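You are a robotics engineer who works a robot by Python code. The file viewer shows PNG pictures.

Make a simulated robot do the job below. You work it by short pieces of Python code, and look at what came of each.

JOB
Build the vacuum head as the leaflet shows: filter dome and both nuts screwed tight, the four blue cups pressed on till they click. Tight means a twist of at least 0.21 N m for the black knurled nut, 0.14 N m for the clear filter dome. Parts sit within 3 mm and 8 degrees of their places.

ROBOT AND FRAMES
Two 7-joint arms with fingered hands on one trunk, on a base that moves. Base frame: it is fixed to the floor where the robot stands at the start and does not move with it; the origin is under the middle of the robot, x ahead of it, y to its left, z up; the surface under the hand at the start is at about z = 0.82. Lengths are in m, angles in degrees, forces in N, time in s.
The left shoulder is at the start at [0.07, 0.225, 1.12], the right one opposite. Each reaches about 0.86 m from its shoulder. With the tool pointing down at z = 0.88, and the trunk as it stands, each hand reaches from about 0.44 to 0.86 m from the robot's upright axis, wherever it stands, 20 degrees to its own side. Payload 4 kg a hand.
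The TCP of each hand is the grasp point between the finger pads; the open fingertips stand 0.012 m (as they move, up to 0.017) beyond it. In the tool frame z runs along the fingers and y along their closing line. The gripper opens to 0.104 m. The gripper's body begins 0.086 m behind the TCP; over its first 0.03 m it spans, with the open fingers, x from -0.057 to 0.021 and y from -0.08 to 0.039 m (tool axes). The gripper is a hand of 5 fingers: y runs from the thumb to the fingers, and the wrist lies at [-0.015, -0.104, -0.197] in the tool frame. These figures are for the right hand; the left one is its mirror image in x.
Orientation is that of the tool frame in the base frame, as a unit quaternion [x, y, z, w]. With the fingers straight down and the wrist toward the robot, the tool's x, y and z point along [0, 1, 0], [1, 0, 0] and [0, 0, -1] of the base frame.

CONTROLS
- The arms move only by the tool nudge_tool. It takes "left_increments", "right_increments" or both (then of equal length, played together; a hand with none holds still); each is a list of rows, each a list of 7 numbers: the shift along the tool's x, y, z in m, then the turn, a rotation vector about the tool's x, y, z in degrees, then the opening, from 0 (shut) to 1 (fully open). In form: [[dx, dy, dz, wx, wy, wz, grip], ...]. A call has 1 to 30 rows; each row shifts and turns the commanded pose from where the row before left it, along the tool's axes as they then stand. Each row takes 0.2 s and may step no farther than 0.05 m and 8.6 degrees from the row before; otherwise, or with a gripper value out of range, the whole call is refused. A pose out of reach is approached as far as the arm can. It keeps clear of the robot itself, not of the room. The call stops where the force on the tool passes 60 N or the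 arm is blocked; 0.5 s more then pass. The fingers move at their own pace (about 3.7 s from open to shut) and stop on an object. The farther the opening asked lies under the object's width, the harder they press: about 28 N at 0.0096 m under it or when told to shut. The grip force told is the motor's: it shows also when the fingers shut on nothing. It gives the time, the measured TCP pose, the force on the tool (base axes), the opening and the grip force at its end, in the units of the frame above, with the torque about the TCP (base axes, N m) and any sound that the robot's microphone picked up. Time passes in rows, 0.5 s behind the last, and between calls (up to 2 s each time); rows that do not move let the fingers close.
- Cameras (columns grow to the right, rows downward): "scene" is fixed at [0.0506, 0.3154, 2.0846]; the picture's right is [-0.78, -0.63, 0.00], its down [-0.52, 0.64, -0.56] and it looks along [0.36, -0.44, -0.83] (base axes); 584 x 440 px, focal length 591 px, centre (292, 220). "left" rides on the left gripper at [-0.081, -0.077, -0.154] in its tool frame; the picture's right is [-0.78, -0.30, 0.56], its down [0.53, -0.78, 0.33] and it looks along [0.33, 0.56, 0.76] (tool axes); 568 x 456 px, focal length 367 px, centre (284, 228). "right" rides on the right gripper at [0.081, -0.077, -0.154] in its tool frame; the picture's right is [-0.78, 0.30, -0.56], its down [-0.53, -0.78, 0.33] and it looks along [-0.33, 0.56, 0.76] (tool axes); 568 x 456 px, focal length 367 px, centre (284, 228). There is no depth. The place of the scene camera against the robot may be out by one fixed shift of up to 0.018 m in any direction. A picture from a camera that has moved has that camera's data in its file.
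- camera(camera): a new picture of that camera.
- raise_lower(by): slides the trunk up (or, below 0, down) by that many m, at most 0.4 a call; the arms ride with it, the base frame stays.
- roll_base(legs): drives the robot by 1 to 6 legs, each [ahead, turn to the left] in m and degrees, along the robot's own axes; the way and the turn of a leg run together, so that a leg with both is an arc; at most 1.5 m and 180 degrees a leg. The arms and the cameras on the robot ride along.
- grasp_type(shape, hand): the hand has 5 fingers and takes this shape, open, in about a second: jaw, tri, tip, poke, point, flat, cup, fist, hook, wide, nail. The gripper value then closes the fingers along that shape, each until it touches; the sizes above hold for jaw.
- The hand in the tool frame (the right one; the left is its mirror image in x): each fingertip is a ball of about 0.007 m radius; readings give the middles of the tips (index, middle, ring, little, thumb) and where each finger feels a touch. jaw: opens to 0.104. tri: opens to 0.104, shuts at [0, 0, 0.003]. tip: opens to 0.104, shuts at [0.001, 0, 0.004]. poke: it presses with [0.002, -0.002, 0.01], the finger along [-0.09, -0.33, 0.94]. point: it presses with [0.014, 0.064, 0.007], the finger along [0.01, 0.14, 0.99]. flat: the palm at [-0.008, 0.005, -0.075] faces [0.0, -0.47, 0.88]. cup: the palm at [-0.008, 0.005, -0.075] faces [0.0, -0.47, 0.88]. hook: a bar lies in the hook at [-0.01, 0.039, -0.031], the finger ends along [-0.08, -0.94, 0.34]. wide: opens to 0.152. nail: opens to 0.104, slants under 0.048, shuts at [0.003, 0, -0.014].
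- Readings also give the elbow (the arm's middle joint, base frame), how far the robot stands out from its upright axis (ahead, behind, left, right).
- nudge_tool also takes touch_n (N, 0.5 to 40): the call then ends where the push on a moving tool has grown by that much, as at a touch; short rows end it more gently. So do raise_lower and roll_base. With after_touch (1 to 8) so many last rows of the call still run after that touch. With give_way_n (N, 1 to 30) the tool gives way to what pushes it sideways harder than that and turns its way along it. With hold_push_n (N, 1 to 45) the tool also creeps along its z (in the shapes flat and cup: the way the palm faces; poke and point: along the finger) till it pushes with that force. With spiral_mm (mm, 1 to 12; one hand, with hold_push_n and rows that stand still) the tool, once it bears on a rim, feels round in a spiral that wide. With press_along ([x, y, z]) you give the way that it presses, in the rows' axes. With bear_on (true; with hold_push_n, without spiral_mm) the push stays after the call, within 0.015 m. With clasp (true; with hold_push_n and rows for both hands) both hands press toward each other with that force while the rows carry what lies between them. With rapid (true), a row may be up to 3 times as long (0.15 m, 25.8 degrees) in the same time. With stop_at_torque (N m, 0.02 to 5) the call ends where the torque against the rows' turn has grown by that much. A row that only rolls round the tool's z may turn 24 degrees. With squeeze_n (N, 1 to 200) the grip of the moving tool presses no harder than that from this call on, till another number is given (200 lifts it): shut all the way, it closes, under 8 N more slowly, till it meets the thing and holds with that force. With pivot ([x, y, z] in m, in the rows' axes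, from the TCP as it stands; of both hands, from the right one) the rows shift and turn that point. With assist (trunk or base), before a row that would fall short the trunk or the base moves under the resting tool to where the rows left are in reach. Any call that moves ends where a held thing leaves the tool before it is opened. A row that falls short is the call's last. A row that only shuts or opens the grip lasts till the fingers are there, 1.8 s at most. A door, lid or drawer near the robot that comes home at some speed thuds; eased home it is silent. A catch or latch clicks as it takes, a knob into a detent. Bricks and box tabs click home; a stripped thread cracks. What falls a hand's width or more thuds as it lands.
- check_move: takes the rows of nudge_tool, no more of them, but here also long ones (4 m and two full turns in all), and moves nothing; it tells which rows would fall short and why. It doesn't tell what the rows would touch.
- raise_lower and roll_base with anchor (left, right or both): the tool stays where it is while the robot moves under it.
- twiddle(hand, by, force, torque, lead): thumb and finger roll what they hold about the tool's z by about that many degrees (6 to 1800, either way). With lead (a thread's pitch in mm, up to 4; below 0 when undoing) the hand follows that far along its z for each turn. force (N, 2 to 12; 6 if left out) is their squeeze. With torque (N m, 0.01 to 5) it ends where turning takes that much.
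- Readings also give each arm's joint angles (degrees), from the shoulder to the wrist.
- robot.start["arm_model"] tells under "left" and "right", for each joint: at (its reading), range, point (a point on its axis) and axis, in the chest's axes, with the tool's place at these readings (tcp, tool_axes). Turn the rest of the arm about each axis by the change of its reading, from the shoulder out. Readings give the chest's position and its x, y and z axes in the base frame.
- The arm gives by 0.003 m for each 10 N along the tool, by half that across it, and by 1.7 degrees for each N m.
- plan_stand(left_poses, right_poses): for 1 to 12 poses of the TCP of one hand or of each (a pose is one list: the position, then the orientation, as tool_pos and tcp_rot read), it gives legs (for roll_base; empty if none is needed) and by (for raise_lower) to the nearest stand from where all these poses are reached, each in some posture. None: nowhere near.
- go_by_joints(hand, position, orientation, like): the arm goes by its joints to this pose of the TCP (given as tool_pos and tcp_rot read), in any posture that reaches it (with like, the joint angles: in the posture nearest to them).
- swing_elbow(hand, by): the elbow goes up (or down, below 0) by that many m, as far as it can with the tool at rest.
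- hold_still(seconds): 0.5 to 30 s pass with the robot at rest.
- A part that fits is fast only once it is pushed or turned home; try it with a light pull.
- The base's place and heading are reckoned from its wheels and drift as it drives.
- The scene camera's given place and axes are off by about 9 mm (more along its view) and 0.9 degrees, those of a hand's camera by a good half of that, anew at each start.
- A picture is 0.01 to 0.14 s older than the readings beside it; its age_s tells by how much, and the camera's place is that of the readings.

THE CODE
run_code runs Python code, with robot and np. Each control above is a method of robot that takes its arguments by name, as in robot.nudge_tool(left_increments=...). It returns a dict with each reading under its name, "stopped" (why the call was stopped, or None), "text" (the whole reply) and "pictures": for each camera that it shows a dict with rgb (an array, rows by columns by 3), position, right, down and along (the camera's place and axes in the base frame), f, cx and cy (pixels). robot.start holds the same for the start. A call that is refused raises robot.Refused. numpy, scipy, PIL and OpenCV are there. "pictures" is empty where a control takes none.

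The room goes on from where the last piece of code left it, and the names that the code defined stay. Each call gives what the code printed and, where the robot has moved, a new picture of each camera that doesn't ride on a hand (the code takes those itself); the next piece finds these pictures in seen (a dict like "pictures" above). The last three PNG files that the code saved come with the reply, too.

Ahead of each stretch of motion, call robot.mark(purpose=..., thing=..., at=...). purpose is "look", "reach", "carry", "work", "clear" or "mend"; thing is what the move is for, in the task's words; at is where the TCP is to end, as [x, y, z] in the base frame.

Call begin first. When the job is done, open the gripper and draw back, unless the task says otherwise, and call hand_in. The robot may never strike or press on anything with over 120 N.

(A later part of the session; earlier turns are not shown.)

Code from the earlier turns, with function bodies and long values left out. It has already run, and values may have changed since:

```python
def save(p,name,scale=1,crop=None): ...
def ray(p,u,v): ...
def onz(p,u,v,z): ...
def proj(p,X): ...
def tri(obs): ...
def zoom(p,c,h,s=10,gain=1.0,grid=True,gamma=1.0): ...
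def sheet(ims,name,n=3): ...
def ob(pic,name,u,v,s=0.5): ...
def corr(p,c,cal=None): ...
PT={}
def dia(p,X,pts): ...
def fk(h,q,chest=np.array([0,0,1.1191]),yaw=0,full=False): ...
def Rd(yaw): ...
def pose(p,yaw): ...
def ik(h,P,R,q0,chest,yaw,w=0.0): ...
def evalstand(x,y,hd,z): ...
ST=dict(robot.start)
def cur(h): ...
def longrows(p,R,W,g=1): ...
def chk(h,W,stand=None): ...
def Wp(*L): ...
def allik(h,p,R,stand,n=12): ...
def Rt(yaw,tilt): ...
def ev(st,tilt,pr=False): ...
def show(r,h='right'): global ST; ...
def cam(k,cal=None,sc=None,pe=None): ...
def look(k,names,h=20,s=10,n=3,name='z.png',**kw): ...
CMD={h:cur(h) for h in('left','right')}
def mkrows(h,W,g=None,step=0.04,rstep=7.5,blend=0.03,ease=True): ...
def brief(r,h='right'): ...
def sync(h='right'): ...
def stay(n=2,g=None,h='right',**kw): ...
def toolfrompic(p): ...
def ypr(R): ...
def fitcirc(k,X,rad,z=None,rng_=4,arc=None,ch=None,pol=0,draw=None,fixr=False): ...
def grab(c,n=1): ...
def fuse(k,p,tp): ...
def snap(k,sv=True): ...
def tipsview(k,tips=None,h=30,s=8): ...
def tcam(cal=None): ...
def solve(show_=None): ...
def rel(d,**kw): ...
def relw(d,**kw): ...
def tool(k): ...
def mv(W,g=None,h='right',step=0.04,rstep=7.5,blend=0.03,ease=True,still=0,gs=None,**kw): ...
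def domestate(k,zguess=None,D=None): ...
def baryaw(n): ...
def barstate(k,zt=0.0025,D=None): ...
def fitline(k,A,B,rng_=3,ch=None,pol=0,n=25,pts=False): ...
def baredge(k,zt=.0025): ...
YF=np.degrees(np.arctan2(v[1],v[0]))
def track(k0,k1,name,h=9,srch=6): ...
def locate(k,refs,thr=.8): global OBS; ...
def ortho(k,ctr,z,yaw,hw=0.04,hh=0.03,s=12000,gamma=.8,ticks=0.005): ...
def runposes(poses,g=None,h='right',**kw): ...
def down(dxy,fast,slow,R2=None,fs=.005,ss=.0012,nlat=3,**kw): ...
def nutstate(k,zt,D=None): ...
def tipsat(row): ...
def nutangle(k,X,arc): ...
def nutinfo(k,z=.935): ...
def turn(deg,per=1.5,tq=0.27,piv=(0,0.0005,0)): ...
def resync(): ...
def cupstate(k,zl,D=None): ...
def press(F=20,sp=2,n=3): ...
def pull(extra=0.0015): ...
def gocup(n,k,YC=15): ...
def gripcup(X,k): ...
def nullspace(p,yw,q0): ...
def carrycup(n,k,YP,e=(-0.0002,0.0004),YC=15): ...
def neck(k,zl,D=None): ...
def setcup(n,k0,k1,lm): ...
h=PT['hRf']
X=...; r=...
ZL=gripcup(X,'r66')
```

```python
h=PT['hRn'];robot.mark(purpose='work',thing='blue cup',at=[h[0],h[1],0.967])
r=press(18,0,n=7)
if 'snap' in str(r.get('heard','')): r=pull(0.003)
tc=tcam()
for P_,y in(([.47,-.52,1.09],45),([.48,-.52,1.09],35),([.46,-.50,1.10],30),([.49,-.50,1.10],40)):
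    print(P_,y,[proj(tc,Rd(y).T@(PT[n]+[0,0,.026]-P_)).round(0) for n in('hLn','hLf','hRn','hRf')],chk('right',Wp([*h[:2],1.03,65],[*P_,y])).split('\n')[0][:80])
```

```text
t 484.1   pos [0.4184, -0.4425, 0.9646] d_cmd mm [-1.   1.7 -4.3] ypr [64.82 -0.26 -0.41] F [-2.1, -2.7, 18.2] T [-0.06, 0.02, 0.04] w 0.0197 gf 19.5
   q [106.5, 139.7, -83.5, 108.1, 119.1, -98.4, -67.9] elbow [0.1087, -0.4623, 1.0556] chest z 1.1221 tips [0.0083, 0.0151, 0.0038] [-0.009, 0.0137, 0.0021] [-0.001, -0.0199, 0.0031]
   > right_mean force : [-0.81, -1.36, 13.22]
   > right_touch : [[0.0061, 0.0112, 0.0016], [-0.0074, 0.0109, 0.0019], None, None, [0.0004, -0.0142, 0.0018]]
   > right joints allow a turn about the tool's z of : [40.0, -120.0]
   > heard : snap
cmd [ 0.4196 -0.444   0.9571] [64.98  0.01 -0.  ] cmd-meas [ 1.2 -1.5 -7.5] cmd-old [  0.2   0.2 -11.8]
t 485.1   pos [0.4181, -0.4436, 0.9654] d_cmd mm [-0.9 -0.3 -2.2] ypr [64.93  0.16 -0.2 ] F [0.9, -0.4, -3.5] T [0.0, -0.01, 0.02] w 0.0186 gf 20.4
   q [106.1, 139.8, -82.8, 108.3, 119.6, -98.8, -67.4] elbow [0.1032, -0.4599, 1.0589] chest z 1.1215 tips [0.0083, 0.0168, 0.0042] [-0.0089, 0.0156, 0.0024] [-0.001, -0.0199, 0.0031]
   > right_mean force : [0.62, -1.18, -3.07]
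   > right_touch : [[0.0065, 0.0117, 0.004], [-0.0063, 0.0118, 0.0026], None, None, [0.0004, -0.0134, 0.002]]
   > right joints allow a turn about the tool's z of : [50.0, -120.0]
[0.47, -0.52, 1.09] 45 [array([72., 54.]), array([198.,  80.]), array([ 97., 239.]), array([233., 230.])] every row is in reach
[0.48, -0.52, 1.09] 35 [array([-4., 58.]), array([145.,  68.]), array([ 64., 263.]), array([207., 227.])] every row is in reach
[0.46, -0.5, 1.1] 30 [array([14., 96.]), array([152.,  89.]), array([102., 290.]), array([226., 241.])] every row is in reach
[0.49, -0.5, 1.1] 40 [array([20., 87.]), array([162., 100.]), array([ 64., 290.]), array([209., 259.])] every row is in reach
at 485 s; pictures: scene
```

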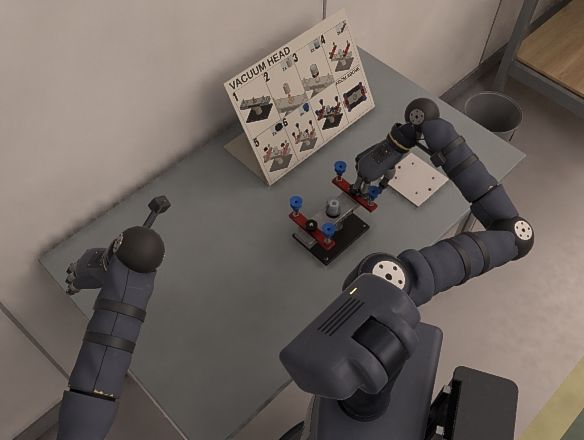

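```python
robot.mark(purpose='clear',thing='blue cup',at=[0.47,-0.53,1.11])
r=stay(1,g=0.45);p,R=CMD['right']
r=mv([([p[0],p[1],1.04],65),([.47,-.53,1.11],45)],g=1.0,step=0.022,blend=0.018,still=3,gs=[.45,.5,.6]);snap('r69')
locate('r69',[('r64',['studR','scrL','cNR'])])
c=cam('r69');D=[]
for n in('hLn','hLf','hRn','hRf'):
    a=fitcirc('r69',PT[n]+[0,0,.0222],.0033,rng_=4,ch=[0,0,1]);o,d=ray(c,*a[0]);t=((PT[n]-o)[:2]@d[:2])/(d[:2]@d[:2])
    print(n,'cup hole - post, mm',((a[1]-PT[n])*1000).round(1),'height if on axis',round(((o+t*d)[2]-PT[n][2])*1000,1))
for a,b in(('hLf','hLn'),('hRf','hRn')):
    v=PT[a]-PT[b];print('bar angle to groove',np.degrees(np.arctan2(v[1],v[0]))-(YF-90))
zoom(grab('scene',4),(335,205),60,8,grid=False,gamma=.8).save('s.png')
```

```text
t 486.7   pos [0.4196, -0.4424, 0.9669] d_cmd mm [ 0.6  0.9 -0.7] ypr [64.93  0.19 -0.31] F [0.2, 0.2, -0.3] T [0.01, 0.01, 0.02] w 0.0464 gf 0.0
   q [106.0, 139.8, -82.7, 108.4, 119.7, -98.9, -67.3] elbow [0.1069, -0.4627, 1.0589] chest z 1.1226 tips [0.0079, 0.0299, 0.0042] [-0.0085, 0.0298, 0.0027] [0.0004, -0.0317, 0.0034]
   > right_mean force : [0.4, -0.16, -1.05]
   > right joints allow a turn about the tool's z of : [50.0, -120.0]
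t 489.6   pos [0.4703, -0.5298, 1.1113] d_cmd mm [0.3 0.2 1.3] ypr [45.23  0.   -0.  ] F [0.1, 0.8, 0.4] T [-0.02, -0.03, 0.01] w 0.0964 gf 0.1
   q [82.7, 127.2, -55.3, 80.9, 124.9, -101.3, -56.2] elbow [0.166, -0.4849, 1.1529] chest z 1.1215 tips [0.0095, 0.057, 0.0027] [-0.0084, 0.0588, 0.0037] [0.0003, -0.0599, 0.0014]
   > right_mean force : [-0.26, -0.15, -0.22]
   > right joints allow a turn about the tool's z of : [260.0, -80.0]
r69 pic-reading mm [ 0.2 -0.4 -0.7] deg [ 0.07 -0.21  0.14]
studR [-0.75 -0.25] 0.91; scrL [-1.5  -0.75] 0.97; cNR [-1.  -0.5] 0.64; 
 r69 tool [ 0.4709 -0.5303  1.1109] [45.14 -0.09 -0.1 ] cost 1.6 d_cmd [ 0.9 -0.3  0.9]
hLn cup hole - post, mm [ 0.3  1.6 22.2] height if on axis 24.1
hLf cup hole - post, mm [ 1.4  1.5 22.2] height if on axis 24.2
hRn cup hole - post, mm [ 0.4  0.4 22.2] height if on axis 23.7
hRf cup hole - post, mm [ 1.7  0.8 22.2] height if on axis 25.1
bar angle to groove -0.1715171022902835
bar angle to groove -0.02507790853899916
at 493 s; pictures: scene, r.png, s.png
```

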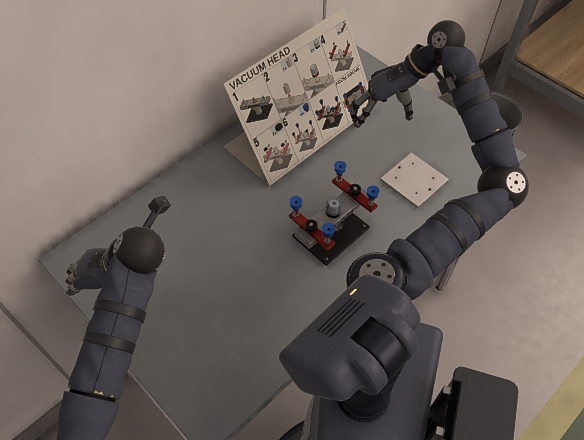

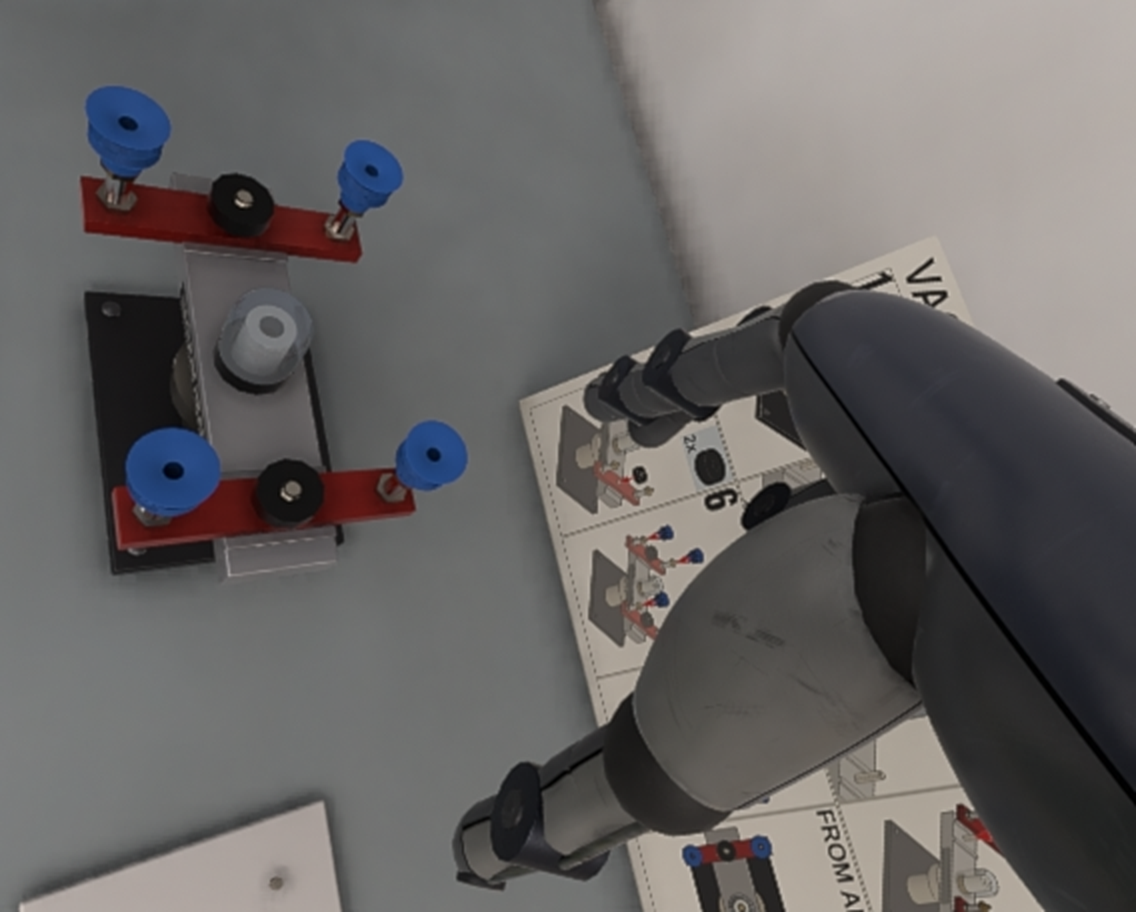

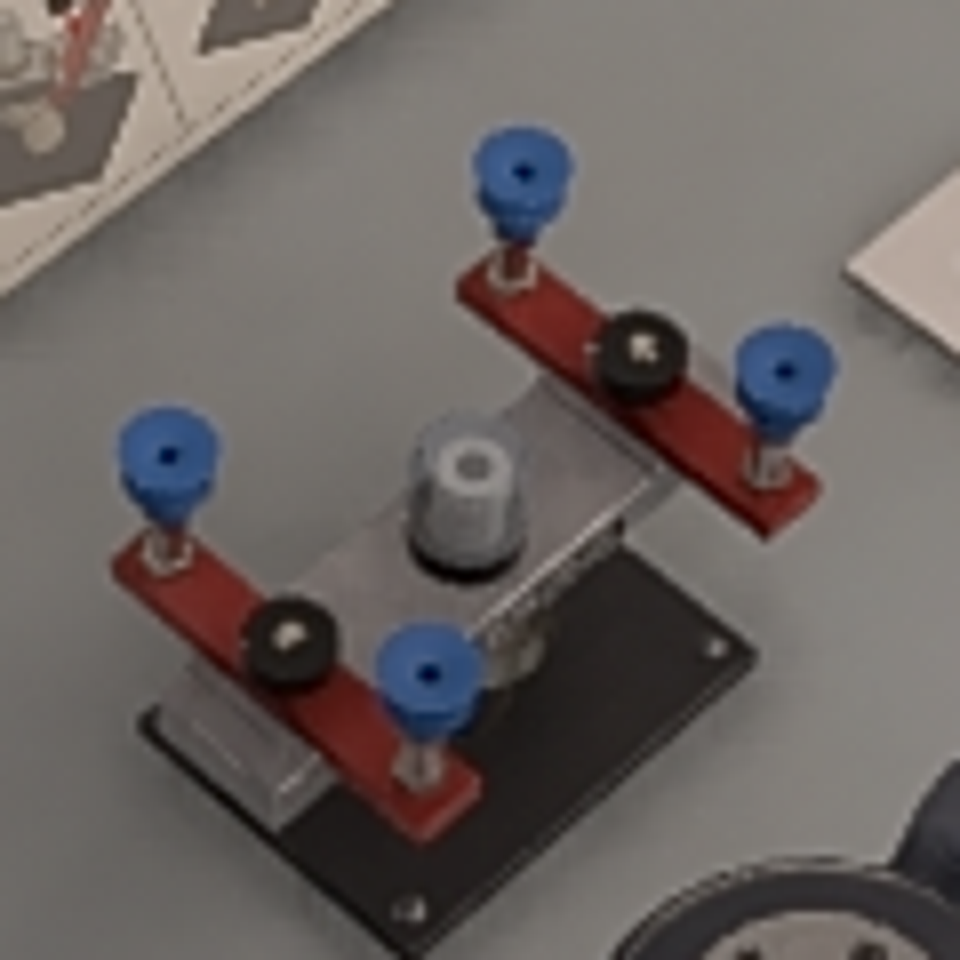

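Request:
hand_in()

```text
Handed in.
```

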